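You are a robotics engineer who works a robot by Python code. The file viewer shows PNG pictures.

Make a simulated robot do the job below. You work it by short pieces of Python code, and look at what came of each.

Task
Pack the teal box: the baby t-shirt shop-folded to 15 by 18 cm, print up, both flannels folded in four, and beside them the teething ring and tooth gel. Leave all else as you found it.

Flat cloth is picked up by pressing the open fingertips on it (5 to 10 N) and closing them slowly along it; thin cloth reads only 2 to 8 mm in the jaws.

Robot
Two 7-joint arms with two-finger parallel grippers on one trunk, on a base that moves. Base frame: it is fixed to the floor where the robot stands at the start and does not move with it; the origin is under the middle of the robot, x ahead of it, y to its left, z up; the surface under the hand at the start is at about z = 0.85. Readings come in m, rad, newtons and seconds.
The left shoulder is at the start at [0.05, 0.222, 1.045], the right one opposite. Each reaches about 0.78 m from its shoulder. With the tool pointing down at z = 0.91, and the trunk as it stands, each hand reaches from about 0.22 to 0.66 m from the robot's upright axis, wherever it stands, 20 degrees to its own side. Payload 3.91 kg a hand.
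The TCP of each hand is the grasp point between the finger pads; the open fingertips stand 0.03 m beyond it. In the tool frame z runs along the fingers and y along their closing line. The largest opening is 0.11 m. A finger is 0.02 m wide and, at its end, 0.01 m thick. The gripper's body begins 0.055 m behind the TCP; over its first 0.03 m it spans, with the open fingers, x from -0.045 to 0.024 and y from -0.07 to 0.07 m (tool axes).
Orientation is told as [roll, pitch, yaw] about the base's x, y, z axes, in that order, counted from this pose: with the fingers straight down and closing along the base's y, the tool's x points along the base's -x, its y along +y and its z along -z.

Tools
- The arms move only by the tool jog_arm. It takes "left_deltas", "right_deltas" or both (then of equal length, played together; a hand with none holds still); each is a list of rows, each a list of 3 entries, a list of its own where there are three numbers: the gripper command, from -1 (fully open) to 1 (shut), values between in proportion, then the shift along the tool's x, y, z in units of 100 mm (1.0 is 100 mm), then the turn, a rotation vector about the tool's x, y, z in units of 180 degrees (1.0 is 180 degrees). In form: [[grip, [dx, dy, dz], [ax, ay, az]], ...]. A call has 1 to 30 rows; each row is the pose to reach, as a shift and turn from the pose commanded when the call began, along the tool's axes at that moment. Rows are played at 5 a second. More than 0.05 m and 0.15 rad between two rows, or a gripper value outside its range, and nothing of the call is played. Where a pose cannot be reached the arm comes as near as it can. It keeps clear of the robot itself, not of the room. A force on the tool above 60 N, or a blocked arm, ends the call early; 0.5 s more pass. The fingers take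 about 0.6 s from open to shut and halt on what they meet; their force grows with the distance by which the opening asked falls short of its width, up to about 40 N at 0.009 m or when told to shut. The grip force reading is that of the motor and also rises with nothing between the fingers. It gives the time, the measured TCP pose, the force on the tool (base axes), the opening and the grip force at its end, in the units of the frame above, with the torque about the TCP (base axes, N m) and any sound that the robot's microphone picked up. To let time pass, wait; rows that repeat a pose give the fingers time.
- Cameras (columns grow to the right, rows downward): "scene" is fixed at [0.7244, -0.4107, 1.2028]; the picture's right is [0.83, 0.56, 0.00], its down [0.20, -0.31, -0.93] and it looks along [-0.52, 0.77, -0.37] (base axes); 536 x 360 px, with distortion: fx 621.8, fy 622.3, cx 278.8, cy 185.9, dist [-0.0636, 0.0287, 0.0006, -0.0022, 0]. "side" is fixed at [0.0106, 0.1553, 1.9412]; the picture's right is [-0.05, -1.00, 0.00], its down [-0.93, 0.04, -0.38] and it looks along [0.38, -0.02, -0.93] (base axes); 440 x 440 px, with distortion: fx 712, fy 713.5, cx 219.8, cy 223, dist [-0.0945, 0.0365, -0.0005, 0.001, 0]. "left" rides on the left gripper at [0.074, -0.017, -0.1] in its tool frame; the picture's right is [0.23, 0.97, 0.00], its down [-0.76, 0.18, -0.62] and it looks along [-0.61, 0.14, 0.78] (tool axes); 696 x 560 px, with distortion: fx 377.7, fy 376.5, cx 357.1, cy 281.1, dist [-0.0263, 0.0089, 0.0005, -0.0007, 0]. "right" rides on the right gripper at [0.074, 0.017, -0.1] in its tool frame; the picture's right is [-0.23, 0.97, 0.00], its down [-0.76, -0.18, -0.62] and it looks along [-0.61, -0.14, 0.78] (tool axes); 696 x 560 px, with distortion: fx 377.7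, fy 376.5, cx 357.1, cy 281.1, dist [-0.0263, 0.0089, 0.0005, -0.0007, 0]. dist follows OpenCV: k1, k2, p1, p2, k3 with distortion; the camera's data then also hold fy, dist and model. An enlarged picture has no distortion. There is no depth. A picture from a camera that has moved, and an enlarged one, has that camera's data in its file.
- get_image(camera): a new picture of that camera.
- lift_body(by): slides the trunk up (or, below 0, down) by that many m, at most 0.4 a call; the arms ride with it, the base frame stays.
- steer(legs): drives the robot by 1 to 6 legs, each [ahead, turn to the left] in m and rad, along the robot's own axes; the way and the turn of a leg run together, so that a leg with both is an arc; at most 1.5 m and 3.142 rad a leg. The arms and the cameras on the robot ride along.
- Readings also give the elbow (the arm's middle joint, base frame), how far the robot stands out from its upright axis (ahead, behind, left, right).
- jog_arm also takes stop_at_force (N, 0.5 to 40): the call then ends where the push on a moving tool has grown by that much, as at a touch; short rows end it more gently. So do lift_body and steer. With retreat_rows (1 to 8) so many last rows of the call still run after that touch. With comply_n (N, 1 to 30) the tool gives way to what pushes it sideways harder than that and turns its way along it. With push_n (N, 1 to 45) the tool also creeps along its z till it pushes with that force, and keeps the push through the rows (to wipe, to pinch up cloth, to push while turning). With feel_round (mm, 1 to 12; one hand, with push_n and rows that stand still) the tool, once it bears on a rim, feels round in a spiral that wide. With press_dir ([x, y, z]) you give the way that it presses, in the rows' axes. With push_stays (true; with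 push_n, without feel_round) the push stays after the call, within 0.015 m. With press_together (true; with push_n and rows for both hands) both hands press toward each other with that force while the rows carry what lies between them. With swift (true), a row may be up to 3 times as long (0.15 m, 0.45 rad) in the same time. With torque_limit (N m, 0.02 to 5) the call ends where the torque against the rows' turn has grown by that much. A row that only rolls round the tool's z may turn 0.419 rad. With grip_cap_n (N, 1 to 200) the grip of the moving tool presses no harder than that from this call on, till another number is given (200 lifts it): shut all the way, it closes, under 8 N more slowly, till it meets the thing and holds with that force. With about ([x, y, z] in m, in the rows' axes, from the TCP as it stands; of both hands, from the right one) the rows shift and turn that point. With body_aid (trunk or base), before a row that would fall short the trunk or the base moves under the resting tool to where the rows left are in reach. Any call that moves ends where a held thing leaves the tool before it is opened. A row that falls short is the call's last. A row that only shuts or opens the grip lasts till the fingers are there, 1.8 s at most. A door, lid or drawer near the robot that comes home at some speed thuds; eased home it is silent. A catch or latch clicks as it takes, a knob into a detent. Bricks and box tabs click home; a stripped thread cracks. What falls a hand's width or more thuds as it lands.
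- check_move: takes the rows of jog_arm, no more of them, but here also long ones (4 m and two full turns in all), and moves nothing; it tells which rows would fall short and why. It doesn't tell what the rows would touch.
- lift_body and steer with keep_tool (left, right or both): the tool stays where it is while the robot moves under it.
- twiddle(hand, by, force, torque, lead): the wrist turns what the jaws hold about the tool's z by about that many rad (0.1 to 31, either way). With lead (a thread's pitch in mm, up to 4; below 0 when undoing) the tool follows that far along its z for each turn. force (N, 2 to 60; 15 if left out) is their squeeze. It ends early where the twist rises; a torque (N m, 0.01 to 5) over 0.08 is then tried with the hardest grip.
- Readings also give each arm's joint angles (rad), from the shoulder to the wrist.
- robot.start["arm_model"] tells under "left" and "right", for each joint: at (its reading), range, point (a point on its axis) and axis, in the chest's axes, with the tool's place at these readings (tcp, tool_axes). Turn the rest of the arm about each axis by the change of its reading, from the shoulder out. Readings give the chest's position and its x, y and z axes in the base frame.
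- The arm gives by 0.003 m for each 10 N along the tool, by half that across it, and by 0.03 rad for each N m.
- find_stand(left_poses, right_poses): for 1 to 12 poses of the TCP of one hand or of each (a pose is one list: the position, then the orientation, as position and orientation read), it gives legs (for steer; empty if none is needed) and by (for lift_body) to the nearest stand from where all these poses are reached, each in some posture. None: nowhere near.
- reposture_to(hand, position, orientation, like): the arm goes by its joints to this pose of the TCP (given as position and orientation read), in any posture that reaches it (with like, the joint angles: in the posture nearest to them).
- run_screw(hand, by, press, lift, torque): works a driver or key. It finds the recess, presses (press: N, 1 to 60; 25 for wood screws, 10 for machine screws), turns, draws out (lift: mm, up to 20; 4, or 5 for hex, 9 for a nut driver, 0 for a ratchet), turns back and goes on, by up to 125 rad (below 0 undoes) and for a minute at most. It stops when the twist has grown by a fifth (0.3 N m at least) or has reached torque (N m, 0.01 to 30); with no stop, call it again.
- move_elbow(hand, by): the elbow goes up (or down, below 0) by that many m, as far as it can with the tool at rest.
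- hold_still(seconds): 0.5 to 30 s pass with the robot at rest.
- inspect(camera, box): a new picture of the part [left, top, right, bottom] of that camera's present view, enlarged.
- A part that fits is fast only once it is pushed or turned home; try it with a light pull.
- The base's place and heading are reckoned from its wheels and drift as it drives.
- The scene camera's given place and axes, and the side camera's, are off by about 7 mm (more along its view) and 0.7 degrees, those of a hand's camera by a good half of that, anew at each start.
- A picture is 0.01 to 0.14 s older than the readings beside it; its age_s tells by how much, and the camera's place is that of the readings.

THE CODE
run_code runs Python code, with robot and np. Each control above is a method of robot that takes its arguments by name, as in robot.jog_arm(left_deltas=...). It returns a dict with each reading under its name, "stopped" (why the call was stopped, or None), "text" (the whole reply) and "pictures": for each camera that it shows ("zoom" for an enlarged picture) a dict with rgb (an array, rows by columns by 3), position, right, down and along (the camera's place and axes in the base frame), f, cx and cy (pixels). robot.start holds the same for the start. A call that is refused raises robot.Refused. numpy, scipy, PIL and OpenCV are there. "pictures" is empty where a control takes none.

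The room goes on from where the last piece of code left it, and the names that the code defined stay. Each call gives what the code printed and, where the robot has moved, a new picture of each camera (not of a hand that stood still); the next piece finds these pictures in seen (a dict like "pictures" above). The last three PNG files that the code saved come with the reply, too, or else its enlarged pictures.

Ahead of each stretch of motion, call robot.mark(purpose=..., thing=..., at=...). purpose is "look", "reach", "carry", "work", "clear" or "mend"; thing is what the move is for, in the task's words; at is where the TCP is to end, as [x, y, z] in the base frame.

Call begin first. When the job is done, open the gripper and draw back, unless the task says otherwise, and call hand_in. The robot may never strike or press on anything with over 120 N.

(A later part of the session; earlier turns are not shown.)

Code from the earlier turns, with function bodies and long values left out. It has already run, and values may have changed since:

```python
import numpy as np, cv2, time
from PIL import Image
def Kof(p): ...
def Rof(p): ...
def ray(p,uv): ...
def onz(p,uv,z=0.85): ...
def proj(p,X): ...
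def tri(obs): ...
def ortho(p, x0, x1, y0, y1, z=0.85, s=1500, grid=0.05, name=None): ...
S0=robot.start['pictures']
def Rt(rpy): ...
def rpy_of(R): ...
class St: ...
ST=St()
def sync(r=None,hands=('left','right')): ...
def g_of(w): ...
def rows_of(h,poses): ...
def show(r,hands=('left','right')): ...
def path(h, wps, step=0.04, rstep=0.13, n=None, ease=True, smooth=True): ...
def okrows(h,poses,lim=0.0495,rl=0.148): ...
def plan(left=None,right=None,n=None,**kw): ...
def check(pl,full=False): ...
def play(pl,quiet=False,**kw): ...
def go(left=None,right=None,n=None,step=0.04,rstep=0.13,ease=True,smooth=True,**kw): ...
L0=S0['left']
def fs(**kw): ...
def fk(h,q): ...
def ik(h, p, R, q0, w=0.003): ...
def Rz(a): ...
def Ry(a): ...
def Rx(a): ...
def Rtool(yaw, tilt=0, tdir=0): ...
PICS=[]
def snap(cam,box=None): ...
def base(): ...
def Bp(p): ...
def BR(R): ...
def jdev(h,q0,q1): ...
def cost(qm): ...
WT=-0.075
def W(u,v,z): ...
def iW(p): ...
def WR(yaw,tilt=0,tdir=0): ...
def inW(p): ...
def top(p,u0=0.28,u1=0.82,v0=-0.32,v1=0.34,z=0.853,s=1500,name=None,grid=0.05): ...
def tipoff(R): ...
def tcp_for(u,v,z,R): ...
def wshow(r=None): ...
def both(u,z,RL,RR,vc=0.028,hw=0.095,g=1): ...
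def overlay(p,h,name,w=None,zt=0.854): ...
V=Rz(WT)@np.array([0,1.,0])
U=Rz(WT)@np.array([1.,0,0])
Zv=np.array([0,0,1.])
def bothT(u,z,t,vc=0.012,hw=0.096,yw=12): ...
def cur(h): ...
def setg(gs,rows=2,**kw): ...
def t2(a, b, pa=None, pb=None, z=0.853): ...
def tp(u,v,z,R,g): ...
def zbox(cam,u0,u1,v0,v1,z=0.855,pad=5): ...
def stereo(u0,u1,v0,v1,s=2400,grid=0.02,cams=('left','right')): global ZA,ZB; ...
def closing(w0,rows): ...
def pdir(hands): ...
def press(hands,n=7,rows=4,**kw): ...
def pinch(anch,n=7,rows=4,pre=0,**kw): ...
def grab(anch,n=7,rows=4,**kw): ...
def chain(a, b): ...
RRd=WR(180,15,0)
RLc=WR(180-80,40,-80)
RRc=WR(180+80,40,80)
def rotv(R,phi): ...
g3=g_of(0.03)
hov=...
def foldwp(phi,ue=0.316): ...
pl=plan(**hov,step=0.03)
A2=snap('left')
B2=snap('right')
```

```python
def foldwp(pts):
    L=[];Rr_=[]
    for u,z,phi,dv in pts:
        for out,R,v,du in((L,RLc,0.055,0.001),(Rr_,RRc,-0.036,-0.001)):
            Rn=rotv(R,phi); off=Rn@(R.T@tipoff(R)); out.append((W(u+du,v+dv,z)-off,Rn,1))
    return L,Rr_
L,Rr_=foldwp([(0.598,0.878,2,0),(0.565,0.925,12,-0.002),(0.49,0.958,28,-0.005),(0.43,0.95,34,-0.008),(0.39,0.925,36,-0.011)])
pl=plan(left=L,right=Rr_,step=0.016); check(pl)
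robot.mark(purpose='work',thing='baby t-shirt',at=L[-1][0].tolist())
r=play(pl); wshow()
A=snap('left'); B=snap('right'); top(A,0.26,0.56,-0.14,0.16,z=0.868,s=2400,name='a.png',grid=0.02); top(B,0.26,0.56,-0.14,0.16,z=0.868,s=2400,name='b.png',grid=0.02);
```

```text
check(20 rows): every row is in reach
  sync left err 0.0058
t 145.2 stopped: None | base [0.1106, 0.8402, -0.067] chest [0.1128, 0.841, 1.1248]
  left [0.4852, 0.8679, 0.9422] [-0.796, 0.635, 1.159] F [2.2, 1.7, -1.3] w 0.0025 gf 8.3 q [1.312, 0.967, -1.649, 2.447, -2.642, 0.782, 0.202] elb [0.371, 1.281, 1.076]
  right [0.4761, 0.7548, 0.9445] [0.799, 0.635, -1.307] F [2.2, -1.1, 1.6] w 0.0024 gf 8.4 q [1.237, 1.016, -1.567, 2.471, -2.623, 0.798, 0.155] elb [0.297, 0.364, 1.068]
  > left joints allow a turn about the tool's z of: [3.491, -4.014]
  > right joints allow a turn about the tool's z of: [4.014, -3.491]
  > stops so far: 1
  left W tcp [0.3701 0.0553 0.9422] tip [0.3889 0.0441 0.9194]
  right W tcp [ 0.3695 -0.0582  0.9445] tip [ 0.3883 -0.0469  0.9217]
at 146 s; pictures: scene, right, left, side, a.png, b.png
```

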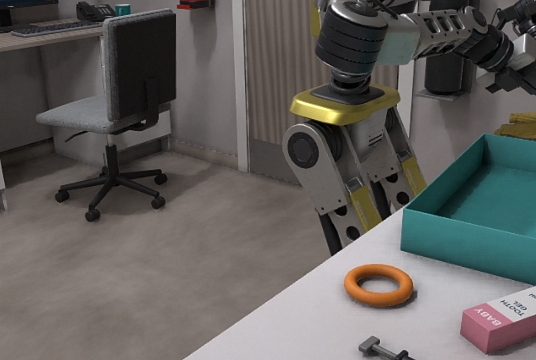

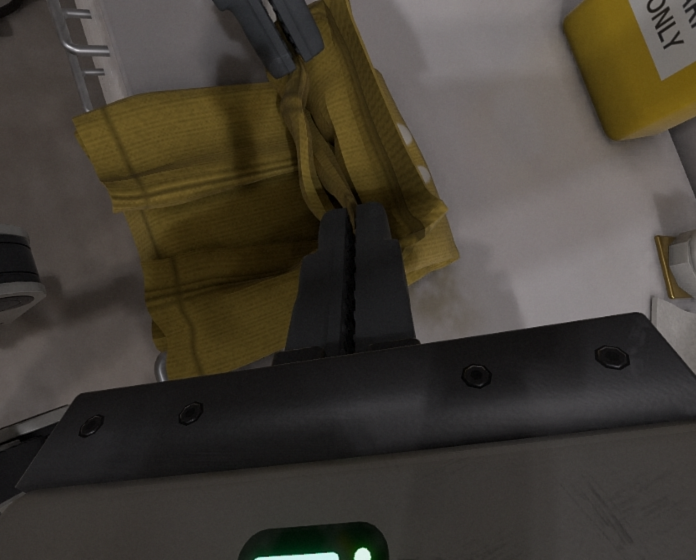

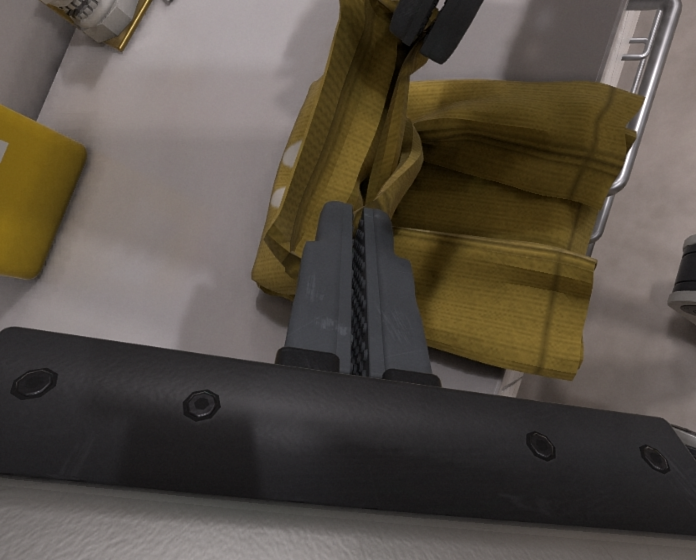

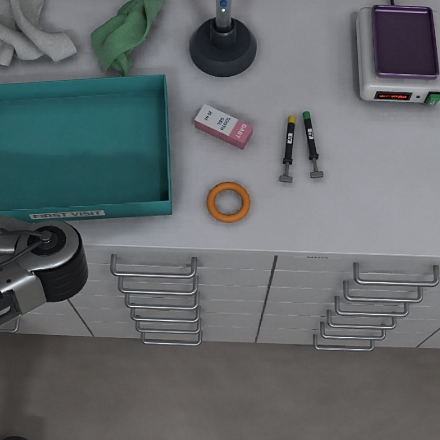

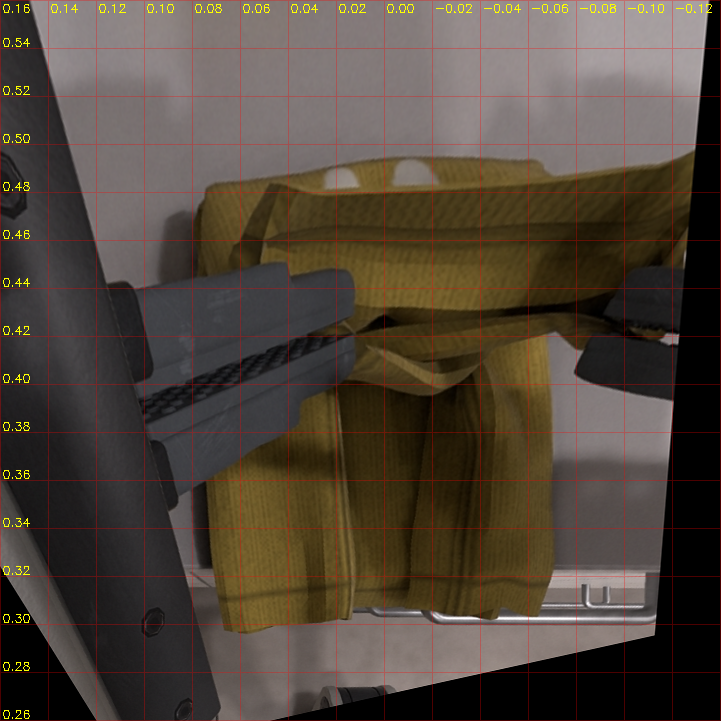

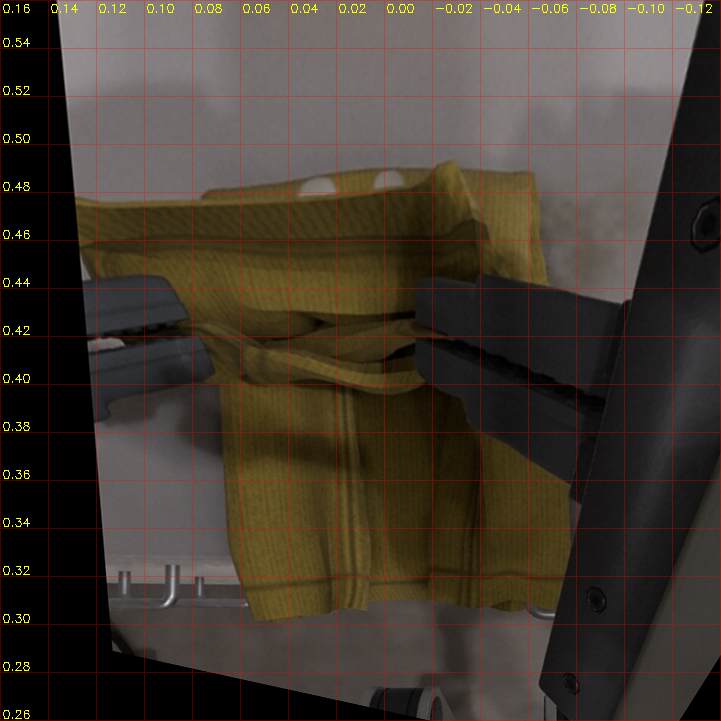

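```python
robot.mark(purpose='work',thing='baby t-shirt',at=(cur('left')[0]-0.075*U).tolist())
r=robot.steer(legs=[[-0.075,0]]); ST.last=r; sync(r); show(r); wshow()
A=snap('left'); B=snap('right'); top(A,0.22,0.52,-0.14,0.16,z=0.868,s=2400,name='a.png',grid=0.02); top(B,0.22,0.52,-0.14,0.16,z=0.868,s=2400,name='b.png',grid=0.02);
```

```text
t 147.1 stopped: None | base [0.0347, 0.8458, -0.066] chest [0.0367, 0.8458, 1.1248]
  left [0.4094, 0.8728, 0.9422] [-0.794, 0.635, 1.159] F [0.9, 2.3, -1.5] w 0.0025 gf 7.9 q [1.314, 0.967, -1.649, 2.445, -2.639, 0.78, 0.201] elb [0.295, 1.286, 1.076]
  right [0.4004, 0.7595, 0.9446] [0.798, 0.635, -1.309] F [2.2, -1.5, 0.9] w 0.0024 gf 8.1 q [1.239, 1.016, -1.569, 2.47, -2.62, 0.796, 0.154] elb [0.221, 0.368, 1.068]
  > stops so far: 1
  left W tcp [0.2941 0.0545 0.9422] tip [0.3129 0.0432 0.9193]
  right W tcp [ 0.2937 -0.0592  0.9446] tip [ 0.3125 -0.0479  0.9218]
at 148 s; pictures: scene, right, left, side, a.png, b.png
```

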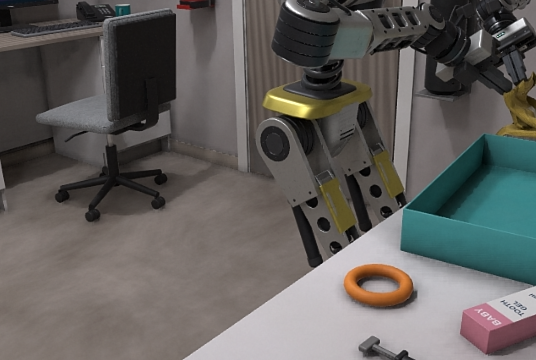

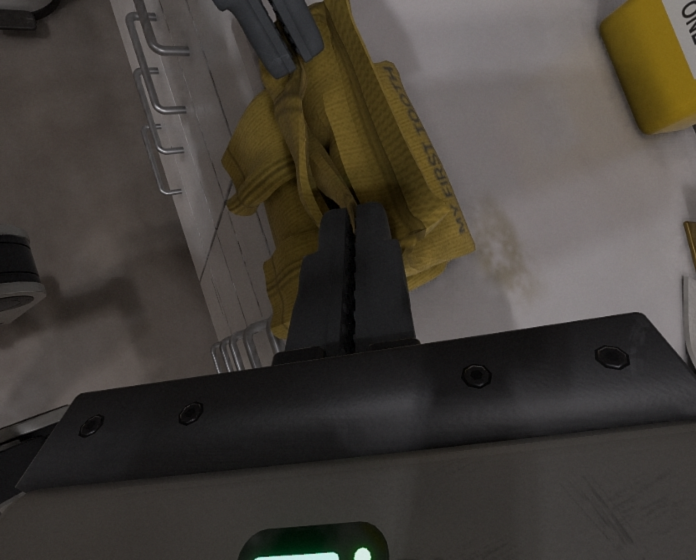

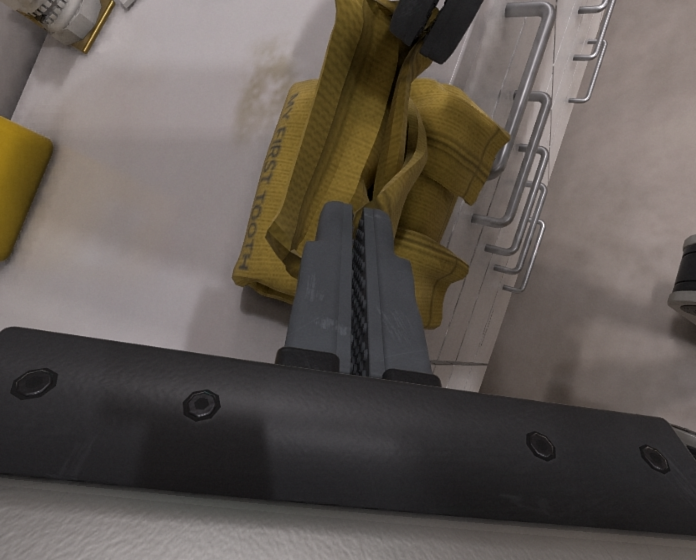

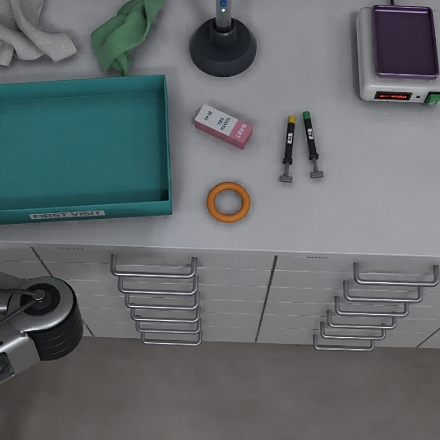

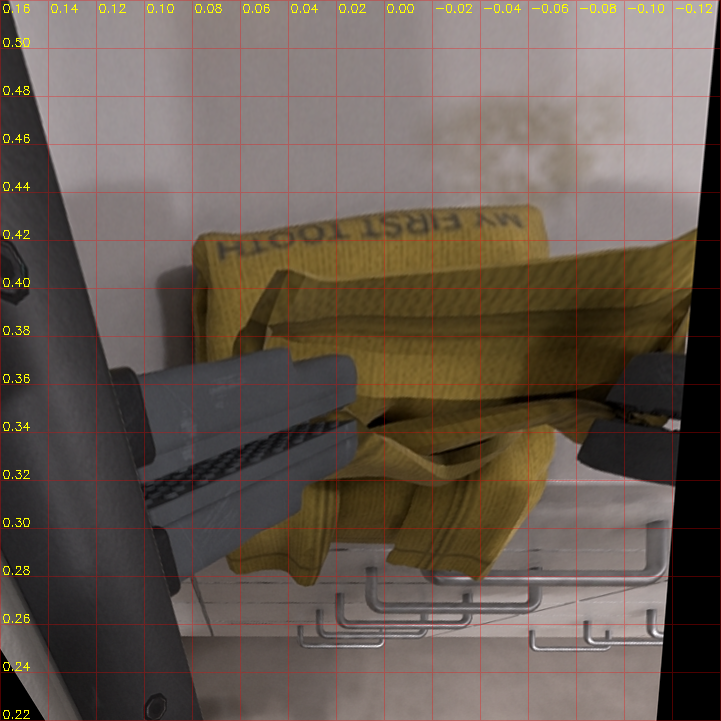

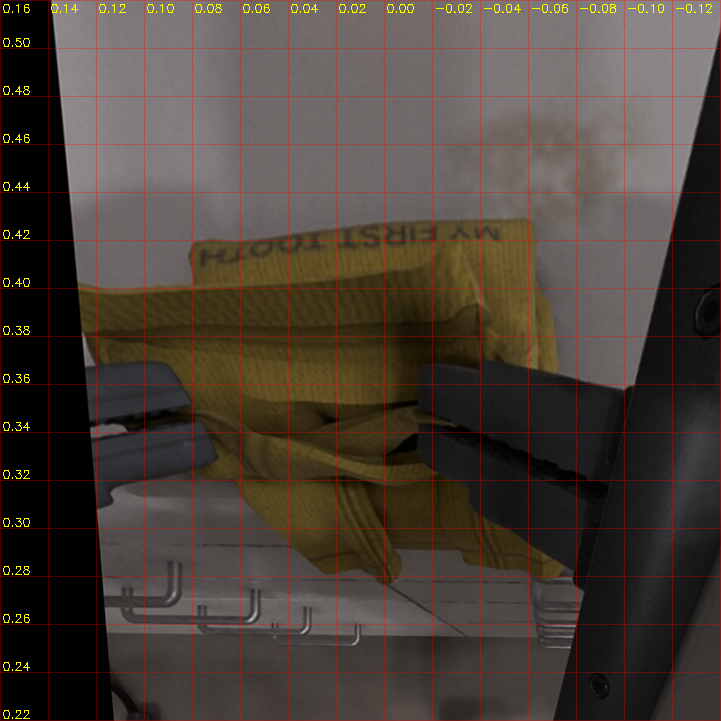

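```python
L,Rr_=foldwp([(0.325,0.893,36,-0.009)])
robot.mark(purpose='mend',thing='baby t-shirt',at=tcp_for(0.392,0.008,0.87,RLc).tolist())
a=plan(left=L,right=Rr_,n=3)
pL0,RL0,_=a['left'][-1]; RLp=WR(180-70,30,-70); gl=g_of(0.025)
a['left']+=[(pL0,RL0,gl),(pL0-0.008*RL0[:,2],RL0,gl),(pL0-0.025*RL0[:,2]+0.005*Zv,RL0,gl)]; a['right']+=[a['right'][-1]]*3
pl=chain(a,dict(left=[tp(0.33,0.07,0.95,rotv(RLc,20),gl),tp(0.385,0.02,0.935,RLp,1),tp(0.393,0.008,0.895,RLp,1)],right=[a['right'][-1]],step=0.025))
check(pl)
r=play(pl); wshow()
B=snap('right'); A=snap('left'); top(A,0.24,0.52,-0.14,0.16,z=0.868,s=2400,name='a.png',grid=0.02); top(B,0.24,0.52,-0.14,0.16,z=0.868,s=2400,name='b.png',grid=0.02);
```

```text
check(15 rows): every row is in reach
t 151.5 stopped: None | base [0.0343, 0.8458, -0.066] chest [0.0365, 0.8459, 1.1247]
  left [0.5022, 0.8253, 0.9257] [0.002, 0.525, 1.848] F [0.2, 1.3, 0.9] w 0.0 gf 30.3 q [1.585, 0.546, -1.702, 1.756, -1.569, 0.922, -0.024] elb [0.374, 1.185, 1.126]
  right [0.411, 0.7615, 0.9152] [0.808, 0.639, -1.302] F [1.6, -0.1, 2.1] w 0.0024 gf 8.3 q [1.154, 0.988, -1.588, 2.393, -2.73, 0.737, 0.161] elb [0.221, 0.373, 1.051]
  > left joints allow a turn about the tool's z of: [2.967, -2.967]
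  > right joints allow a turn about the tool's z of: [4.189, -3.316]
  > stops so far: 1
  left W tcp [0.3902 0.0141 0.9257] tip [0.3924 0.0081 0.8947]
  right W tcp [ 0.3041 -0.0564  0.9152] tip [ 0.323  -0.045   0.8926]
at 151 s; pictures: scene, right, left, side, a.png, b.png
```

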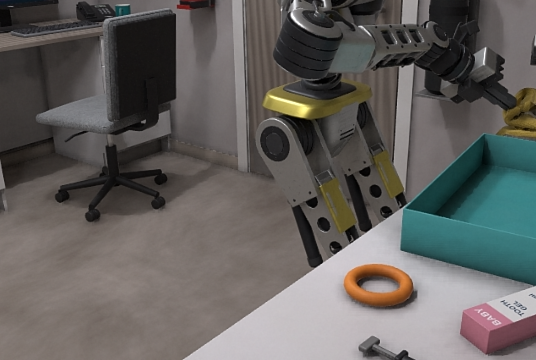

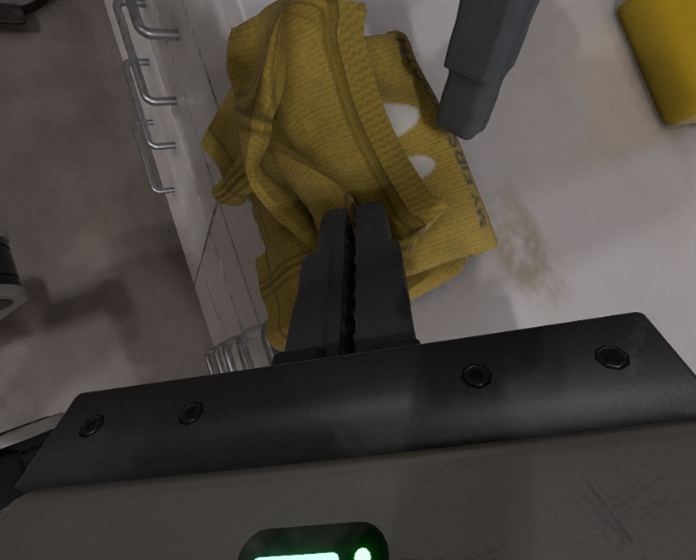

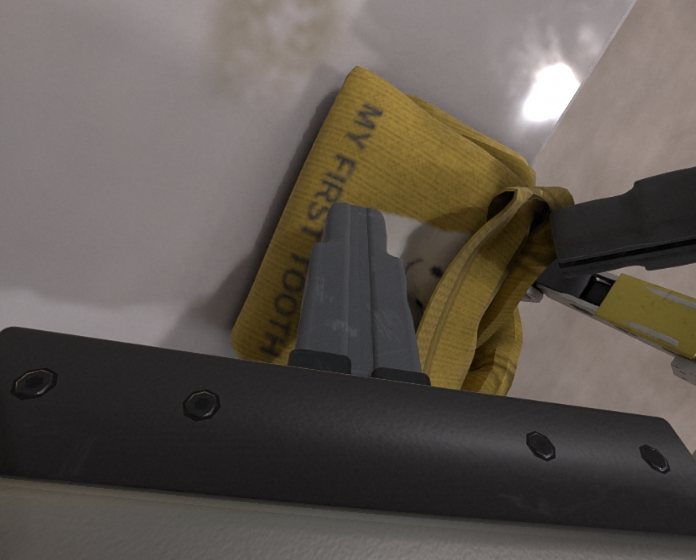

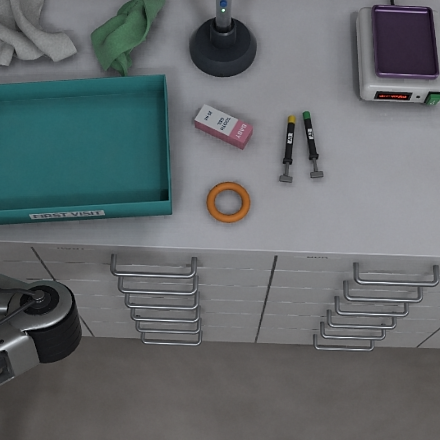

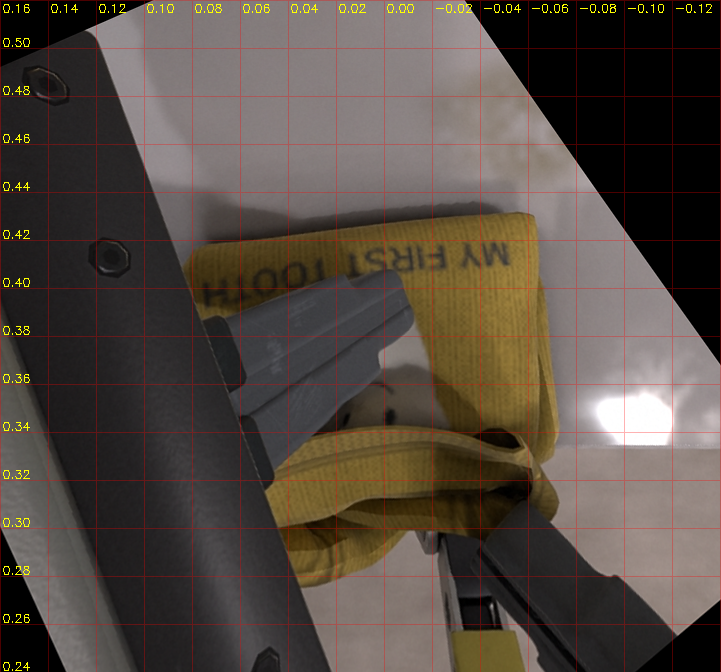

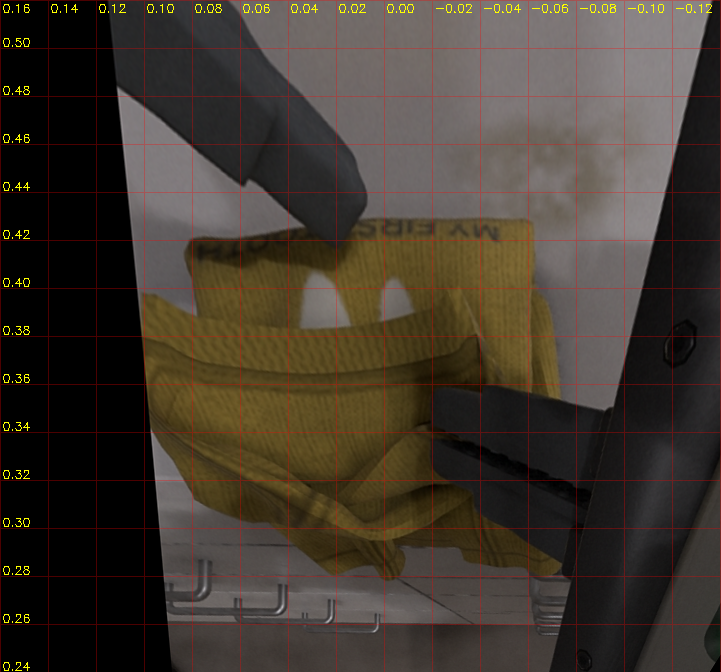

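```python
pR0,RR0,_=cur('right')
robot.mark(purpose='mend',thing='baby t-shirt',at=tcp_for(0.435,0.01,0.857,RLp).tolist())
r=go(left=[tp(0.396,0.009,0.858,RLp,1)],right=[(pR0+0.014*U-0.003*Zv,RR0,1)],n=5,quiet=True); print(r['left_contact_force'])
p,R,g=cur('left'); d=Rz(WT)@np.array([0.04,0.001,0])
rows=[(p,R,1)]*3+[(p+d*s,R,1) for s in (0.06,0.16,0.3,0.45,0.6,0.75,0.88,0.96,1,1)]
r=play({'left':rows},push_n=4.5,press_dir=pdir(['left'])); wshow()
B=snap('right'); A=snap('left'); top(A,0.24,0.52,-0.14,0.16,z=0.868,s=2400,name='a.png',grid=0.02); top(B,0.24,0.52,-0.14,0.16,z=0.868,s=2400,name='b.png',grid=0.02);
Image.fromarray(snap('scene',[466,70,536,150])['rgb']).save('c.png')
```

```text
[-0.6, 0.2, 1.8]
  sync left err 0.0034
t 155.7 stopped: None | base [0.0343, 0.8458, -0.066] chest [0.036, 0.8459, 1.1264]
  left [0.545, 0.824, 0.8857] [0.004, 0.53, 1.85] F [-4.0, 0.5, 3.9] w 0.0 gf 30.8 q [1.491, 0.471, -1.709, 1.525, -1.524, 0.873, -0.211] elb [0.381, 1.164, 1.102]
  > left joints allow a turn about the tool's z of: [2.793, -3.84]
  > stops so far: 1
  left W tcp [0.433  0.016  0.8857] tip [0.4352 0.0098 0.8548]
  right W tcp [ 0.3183 -0.0564  0.9125] tip [ 0.3373 -0.045   0.8899]
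at 157 s; pictures: scene, right, left, side, a.png, b.png, c.png
```

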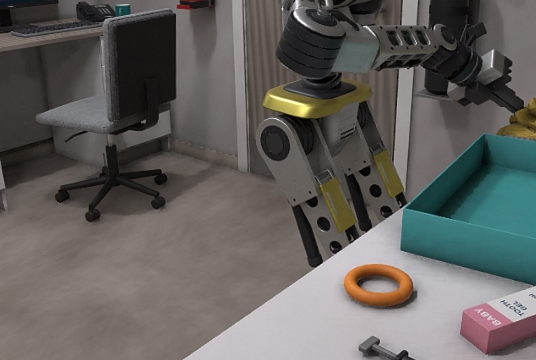

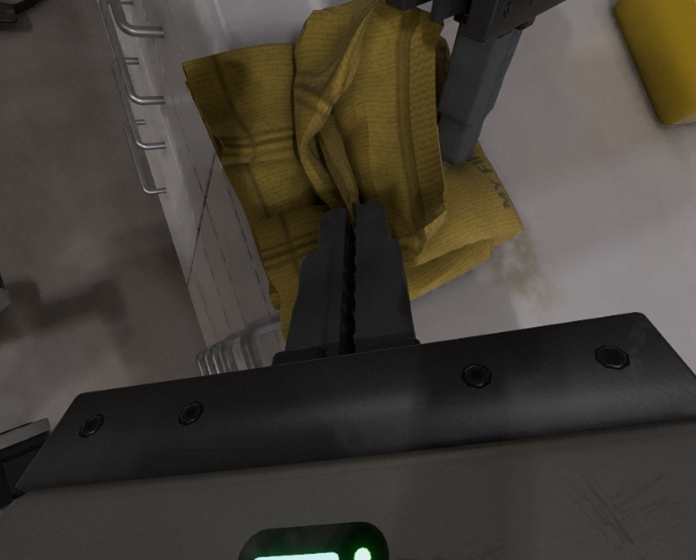

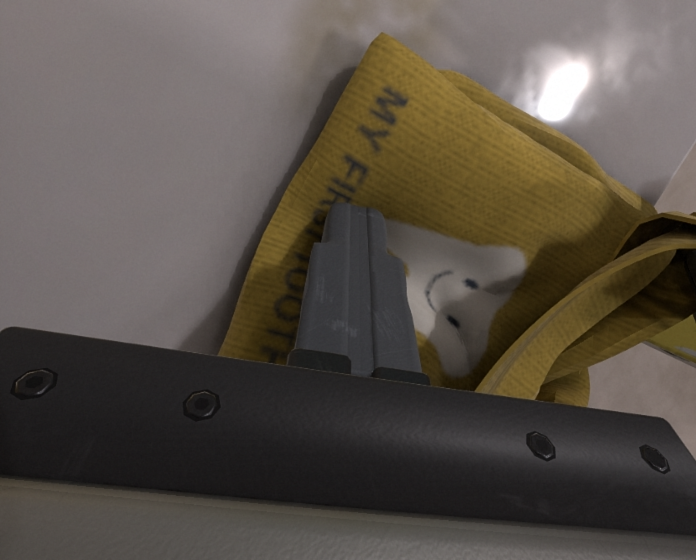

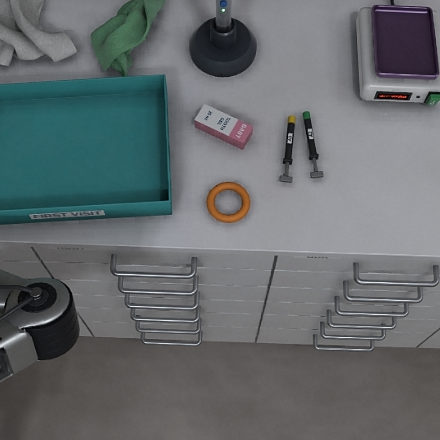

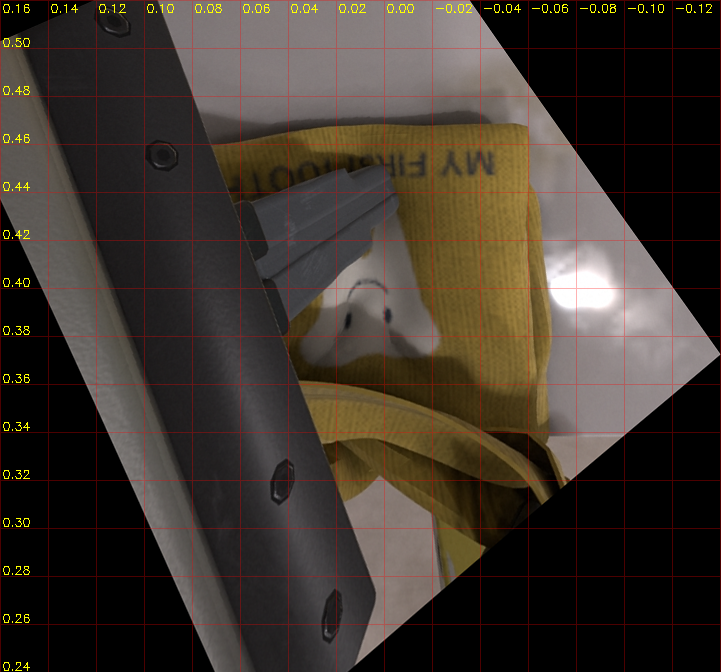

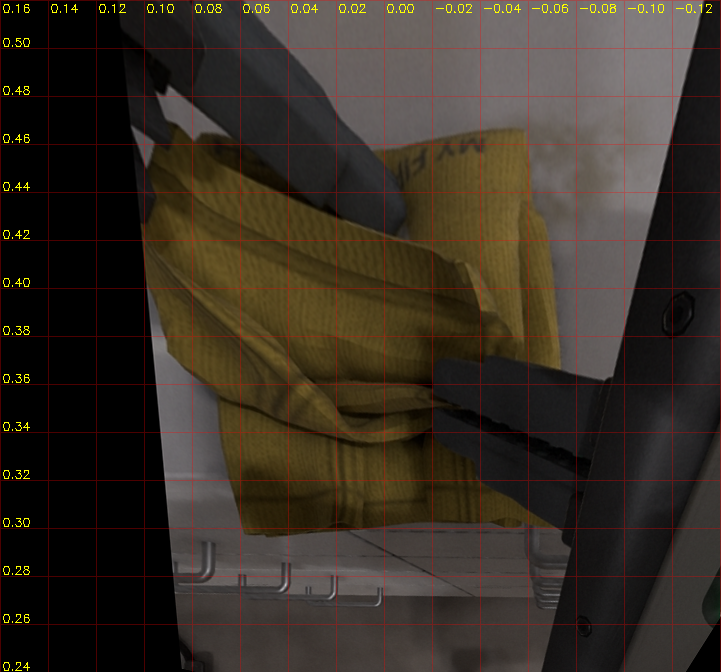

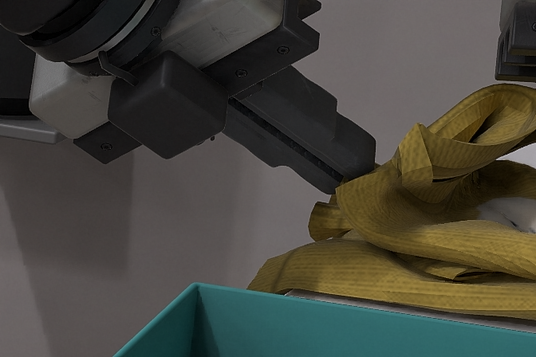

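```python
pR0,RR0,_=cur('right'); gl=g_of(0.03)
a=plan(right=[(pR0-0.015*U-0.002*Zv,RR0,1),(pR0-0.034*U-0.010*Zv-0.002*V,RR0,1)],step=0.009)
e=a['right'][-1][0]
a['right']+=[(e-0.001*U,RR0,gl),(e-0.006*U-0.003*RR0[:,2],RR0,gl),(e-0.016*U-0.012*RR0[:,2],RR0,gl),(e-0.025*U-0.028*RR0[:,2],RR0,gl),(e-0.03*U-0.04*RR0[:,2],RR0,gl)]
check(a)
robot.mark(purpose='work',thing='baby t-shirt',at=a['right'][-1][0].tolist())
r=play(a); wshow()
B=snap('right'); A=snap('left'); Image.fromarray(A['rgb']).save('a.png')
Image.fromarray(snap('scene',[466,70,536,150])['rgb']).save('c.png')
```

```text
check(10 rows): right hand would fall short: row 8, 9, 10 (row 8: joint 4, 5 at its end (1 is at the shoulder); short by 0.003 m and 0.0 rad; the last pose is in reach with the trunk moved by 0.1 m; with body_aid the robot looks for a place from which the rows are in reach)
  sync right err 0.0404
t 163.6 stopped: None | base [0.0343, 0.8458, -0.066] chest [0.036, 0.8459, 1.1264]
  right [0.3718, 0.7553, 0.9083] [0.808, 0.646, -1.302] F [1.7, -0.1, 0.8] w 0.0304 gf 0.1 q [1.026, 1.058, -1.573, 2.506, -2.869, 0.77, 0.199] elb [0.195, 0.363, 1.042]
  > right hand out of reach, approached as far as the arm can: row 8 (row 8: joint 4, 5 at its end (1 is at the shoulder); short by 0.003 m and 0.0 rad)
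  > right joints allow a turn about the tool's z of: [4.189, -3.142]
  > stops so far: 1
  left W tcp [0.4332 0.0159 0.8857] tip [0.4354 0.0097 0.8548]
  right W tcp [ 0.2655 -0.0655  0.9083] tip [ 0.2844 -0.054   0.8857]
at 164 s; pictures: scene, right, side, a.png, c.png
```

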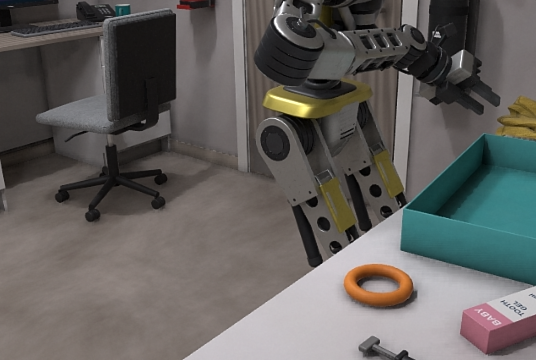

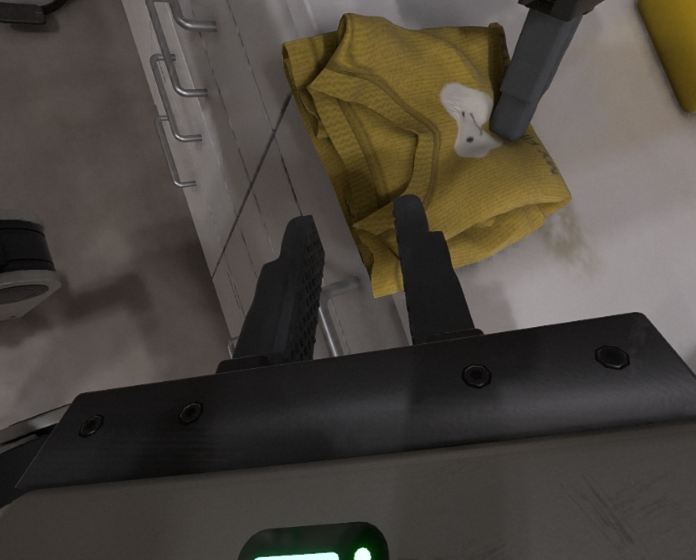

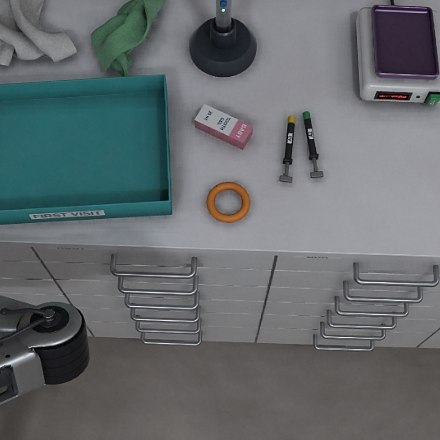

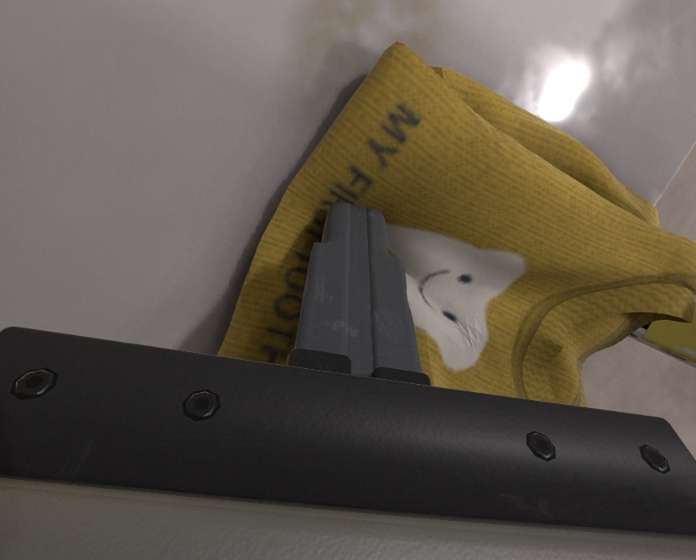

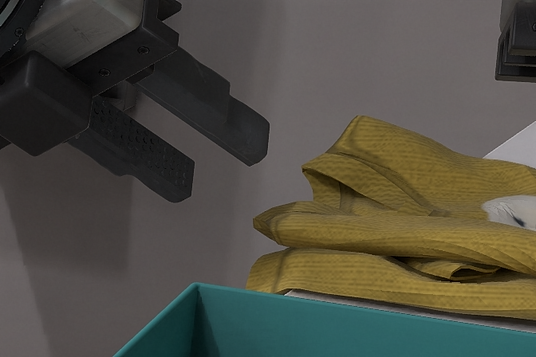

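```python
ZB=snap('right',[260,0,600,310]); top(ZB,0.24,0.52,-0.14,0.16,z=0.875,s=2400,name='a.png',grid=0.02)
Image.fromarray(ZB['rgb']).save('b.png')
# box corners from the earlier overview pictures of the right camera
Bs=[p for p in PICS if p['cam']=='right' and p['rgb'].shape[:2]==(560,696) and abs(p['base'][0]-0.1106)<0.002]
for i,p in enumerate(Bs): print(i,iW(p['position']))
```

```text
0 [0.225  0.3322 1.3444]
1 [ 0.4386 -0.1787  1.3444]
2 [ 0.4066 -0.1049  1.0233]
3 [ 0.6142 -0.0843  1.028 ]
4 [ 0.6805 -0.0847  1.0206]
5 [ 0.4896 -0.1865  1.2813]
6 [ 0.4898 -0.1857  1.2817]
7 [ 0.4899 -0.1861  1.2815]
8 [ 0.4899 -0.1861  1.2815]
9 [ 0.3921 -0.1239  1.0164]
10 [ 0.3906 -0.0584  1.0182]
11 [ 0.499  -0.1196  1.2417]
12 [0.5924 0.1588 1.03  ]
13 [0.5428 0.0645 1.0128]
14 [0.5914 0.0211 1.0323]
15 [0.5936 0.1306 1.0632]
16 [ 0.6081 -0.0075  1.0254]
17 [ 0.5068 -0.1558  1.2517]
18 [ 0.4654 -0.1159  1.1276]
19 [ 0.6311 -0.0632  1.0307]
20 [ 0.3103 -0.0677  1.0552]
at 164 s; pictures: a.png, b.png
```

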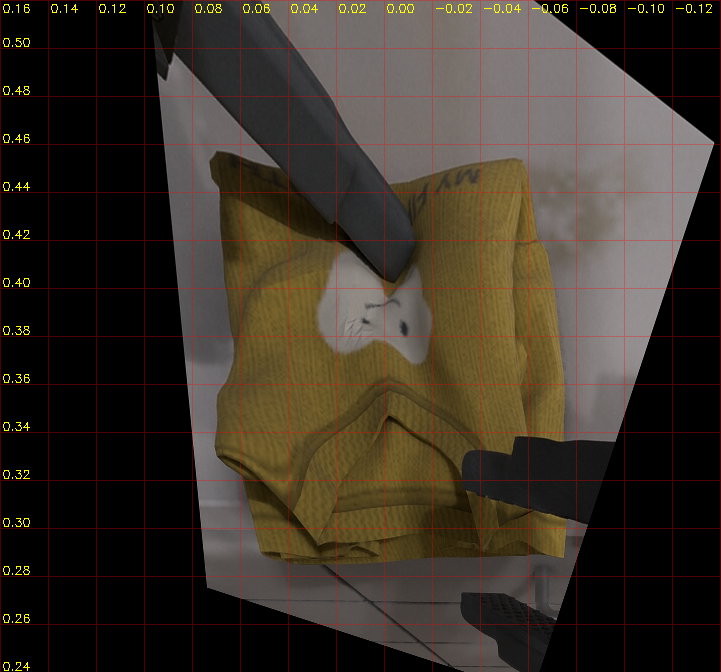

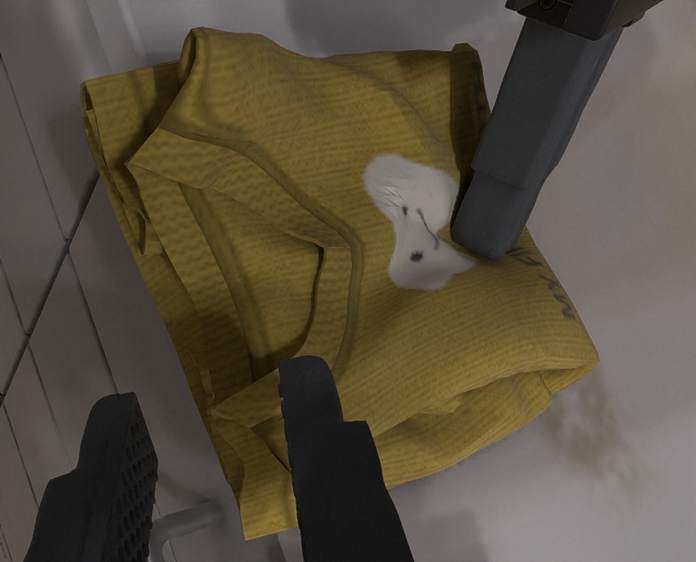

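```python
pL0,RL0,_=cur('left')
lookL=(W(0.40,0.12,1.03),WR(165,24,-15),-1)
robot.mark(purpose='clear',thing='baby t-shirt',at=lookL[0].tolist())
r=go(left=[(pL0+0.035*Zv,RL0,1),(pL0+0.09*Zv+0.04*V,WR(130,28,-50),0.3),lookL],step=0.03)
stereo(0.26,0.50,-0.11,0.12,s=3200)
Image.fromarray(snap('scene',[466,70,536,150])['rgb']).save('c.png')
```

```text
t 166.2 stopped: None | base [0.0343, 0.8458, -0.066] chest [0.0365, 0.8458, 1.1247]
  left [0.5206, 0.9296, 1.0276] [-0.007, 0.419, 2.799] F [1.1, 0.1, -1.3] w 0.1099 gf 0.0 q [1.922, 0.686, -1.737, 1.908, -1.642, 1.295, 0.972] elb [0.341, 1.223, 1.205]
  > left joints allow a turn about the tool's z of: [3.84, -1.92]
  > stops so far: 1
at 166 s; pictures: scene, left, side, a.png, b.png, c.png
```

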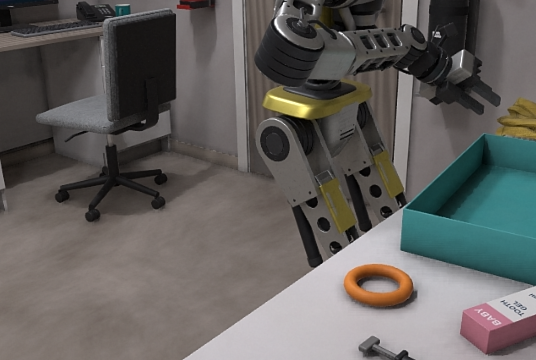

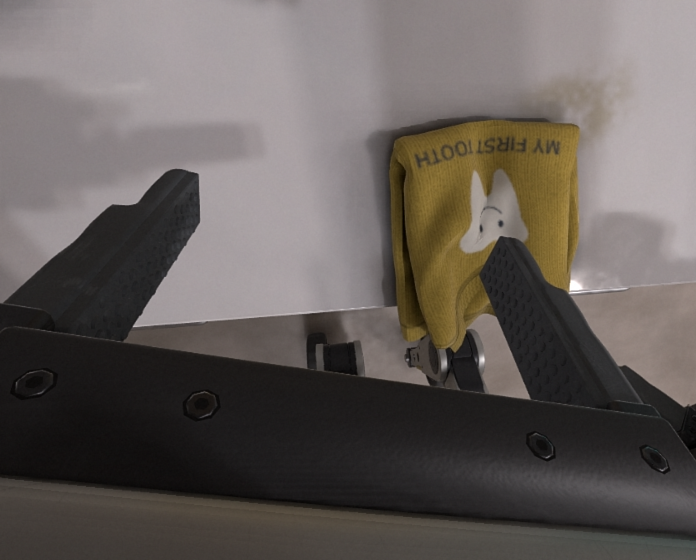

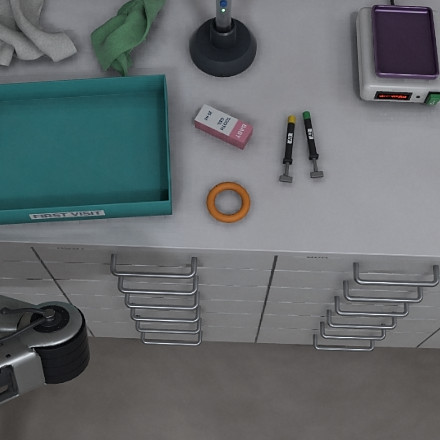

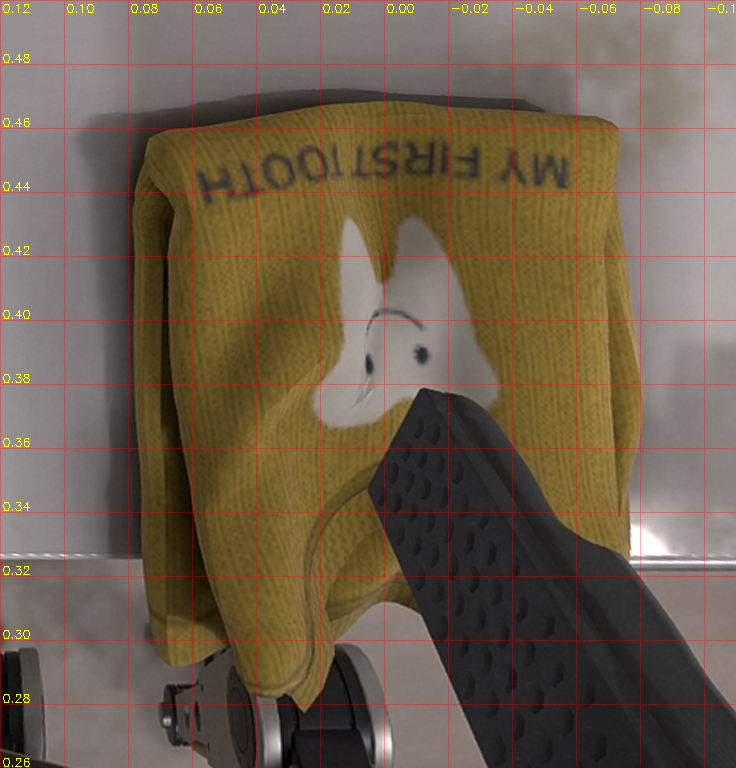

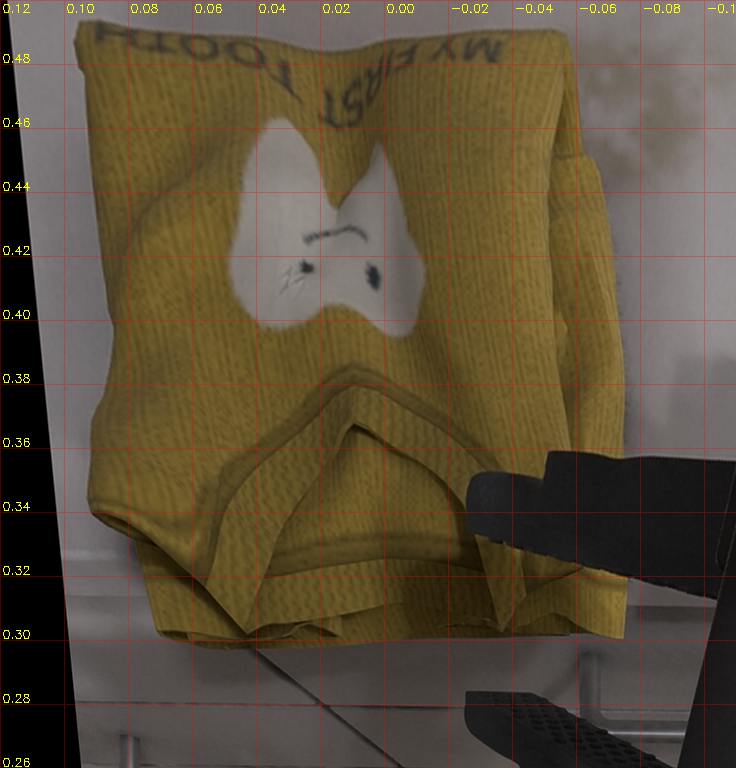

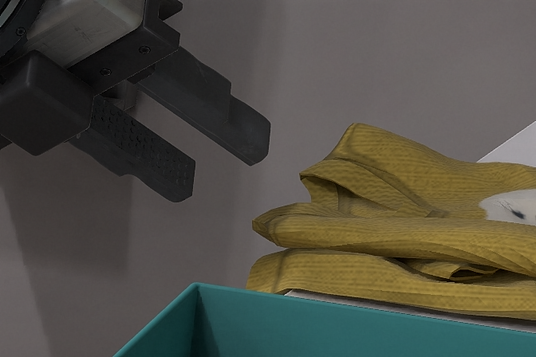

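```python
print('shoulder L',t2((0.283,0.042),(0.342,0.092)),'eye',t2((0.389,-0.012),(0.414,0.003)),'tipL',t2((0.278,0.025),(0.302,0.042)))
b1,b5,b11,b17=Bs[1],Bs[5],Bs[11],Bs[17]
print('far-left top',[ (iW(X).round(4),e) for X,e in [tri([(b1,(433,73)),(b5,(434,90)),(b11,(528,68)),(b17,(474,97))])]])
print('near-left top',[ (iW(X).round(4),e) for X,e in [tri([(b1,(482,281)),(b5,(492,327)),(Bs[18],(649,275))])]])
print('side cam',onz(S0['side'],[(164.5,74.5),(171.5,201)],0.907), 'left',onz(L0,[(157,154),(632,242)],0.907))
for p in (b1,b5): 
    print([iW(x).round(3) for x in onz(p,[(433,73),(482,281),(690,0)] if p is b1 else [(434,90),(492,327),(672,8)],0.907)])
def chest(): return np.array(ST.last['chest position']),Rz(base()[1])
def ikW(h,p,R,q0=None,du=0,dz=0):
    c,Rc=chest(); c=c+du*U+dz*Zv
    q,e=ik(h,Rc.T@(p-c),Rc.T@R,np.array(ST.last[h+'_joint angles']) if q0 is None else q0)
    return q.round(2),round(e,4),iW(c+Rc@fk(h,q)[2][3]).round(2)
def Rs_(head,tilt,side=1): return WR(180+head+90*side,tilt,head)
for du in (0,-0.06):
  for hd,t in ((0,45),(10,45),(0,35)):
    R=Rs_(hd,t); print(du,hd,t,ikW('right',W(0.318,0,0.852)-0.03*R[:,2],R,du=du),ikW('right',W(0.318,0,0.852)-0.03*R[:,2],R,q0=np.array([1.9,0.5,-2.2,2.1,-2.0,1,0.3]),du=du))
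```

```text
shoulder L (array([0.3061, 0.0522, 0.8946]), 0.003) eye (array([ 0.3918, -0.0047,  0.8701]), 0.0008) tipL (array([0.2895, 0.0301, 0.8721]), 0.0023)
far-left top [(array([ 0.5866, -0.2382,  0.9006]), [0.0005, 0.0007, 0.0007, 0.001])]
near-left top [(array([ 0.3521, -0.2571,  0.9066]), [0.0006, 0.0011, 0.001])]
side cam [[0.7103 0.2185 0.907 ]
 [0.472  0.2109 0.907 ]] left [[0.467  0.2113 0.907 ]
 [0.4558 0.5541 0.907 ]]
[array([ 0.585, -0.238,  0.907]), array([ 0.353, -0.257,  0.907]), array([ 0.597, -0.491,  0.907])]
[array([ 0.585, -0.238,  0.907]), array([ 0.353, -0.258,  0.907]), array([ 0.606, -0.441,  0.907])]
0 0 45 (array([ 1.15,  0.26, -1.68,  2.16, -2.79,  1.85,  0.22]), np.float64(0.0001), array([ 0.24, -0.28,  1.  ])) (array([ 1.77,  0.02, -2.17,  2.16, -2.38,  1.48,  0.79]), np.float64(0.0001), array([ 0.27, -0.21,  1.17]))
0 10 45 (array([ 1.18,  0.36, -1.71,  2.22, -2.81,  1.69,  0.1 ]), np.float64(0.0001), array([ 0.24, -0.31,  1.01])) (array([ 1.76,  0.13, -2.19,  2.22, -2.53,  1.39,  0.66]), np.float64(0.0001), array([ 0.27, -0.24,  1.17]))
0 0 35 (array([ 1.25,  0.28, -1.64,  2.11, -2.51,  1.75,  0.21]), np.float64(0.0001), array([ 0.25, -0.28,  1.03])) (array([ 1.83,  0.09, -2.12,  2.11, -2.19,  1.3 ,  0.65]), np.float64(0.0001), array([ 0.27, -0.23,  1.19]))
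-0.06 0 45 (array([ 1.22,  0.3 , -1.65,  1.99, -2.73,  1.66,  0.13]), np.float64(0.0001), array([ 0.19, -0.29,  1.02])) (array([ 1.79,  0.09, -2.18,  1.99, -2.38,  1.32,  0.64]), np.float64(0.0001), array([ 0.21, -0.23,  1.18]))
-0.06 10 45 (array([ 1.24,  0.39, -1.68,  2.06, -2.74,  1.5 ,  0.01]), np.float64(0.0001), array([ 0.18, -0.31,  1.03])) (array([ 1.78,  0.19, -2.2 ,  2.06, -2.51,  1.21,  0.51]), np.float64(0.0001), array([ 0.21, -0.26,  1.17]))
-0.06 0 35 (array([ 1.29,  0.3 , -1.61,  1.93, -2.47,  1.6 ,  0.08]), np.float64(0.0001), array([ 0.2 , -0.29,  1.04])) (array([ 1.84,  0.12, -2.15,  1.93, -2.16,  1.17,  0.47]), np.float64(0.0), array([ 0.21, -0.24,  1.19]))
at 166 s; pictures: none, as the robot has not moved
```

```python
Rg=Rs_(3,42); cg=Rg[:,1]*np.sign(Rg[2,1]); print(cg)
def up(u,v,z,w,R=None,g=None):
    R=Rg if R is None else R; c=R[:,1]*np.sign(R[2,1])
    return (W(u,v,z)-c*w/2-0.03*R[:,2],R,g_of(w) if g is None else g)
vg=0.0
pre=up(0.33,vg-0.001,0.905,0.085); at=up(0.358,vg,0.878,0.085)
pl=plan(right=[(cur('right')[0]+0.012*Zv+0.012*V,WR(180+90,46,32),g_of(0.055)),pre,at],step=0.02); check(pl)
check(plan(right=[pre,at,up(0.342,vg,0.857,0.085),up(0.324,vg,0.861,0.005),up(0.36,vg,0.95,0.005),up(0.40,vg,1.08,0.005)]))
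robot.mark(purpose='reach',thing='baby t-shirt',at=at[0].tolist())
r=play(pl); wshow()
Image.fromarray(snap('scene',[456,70,536,170])['rgb']).save('c.png')
```

```text
[ 0.743  -0.0168  0.6691]
check(9 rows): right hand would fall short: row 1, 2, 3, 4 (row 1: joint 4, 5 at its end (1 is at the shoulder); short by 0.005 m and 0.07 rad; another posture of the arm reaches the last pose; with body_aid the robot looks for a place from which the rows are in reach)
check(16 rows): every row is in reach
  sync right err 0.0821
t 166.8 stopped: None | base [0.0343, 0.8458, -0.066] chest [0.0365, 0.8458, 1.1247]
  right [0.3738, 0.7558, 0.9086] [0.794, 0.623, -1.32] F [1.3, 0.0, 0.7] w 0.0374 gf 0.0 q [1.047, 1.038, -1.569, 2.51, -2.836, 0.819, 0.188] elb [0.201, 0.366, 1.041]
  > right hand out of reach, approached as far as the arm can: row 1 (row 1: joint 4, 5 at its end (1 is at the shoulder); short by 0.005 m and 0.07 rad)
  > right joints allow a turn about the tool's z of: [4.189, -3.142]
  > stops so far: 1
  left W tcp [0.4008 0.1193 1.0274] tip [0.4038 0.1187 0.9959]
  right W tcp [ 0.2674 -0.0648  0.9086] tip [ 0.2864 -0.0541  0.8857]
at 167 s; pictures: scene, right, side, c.png
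```

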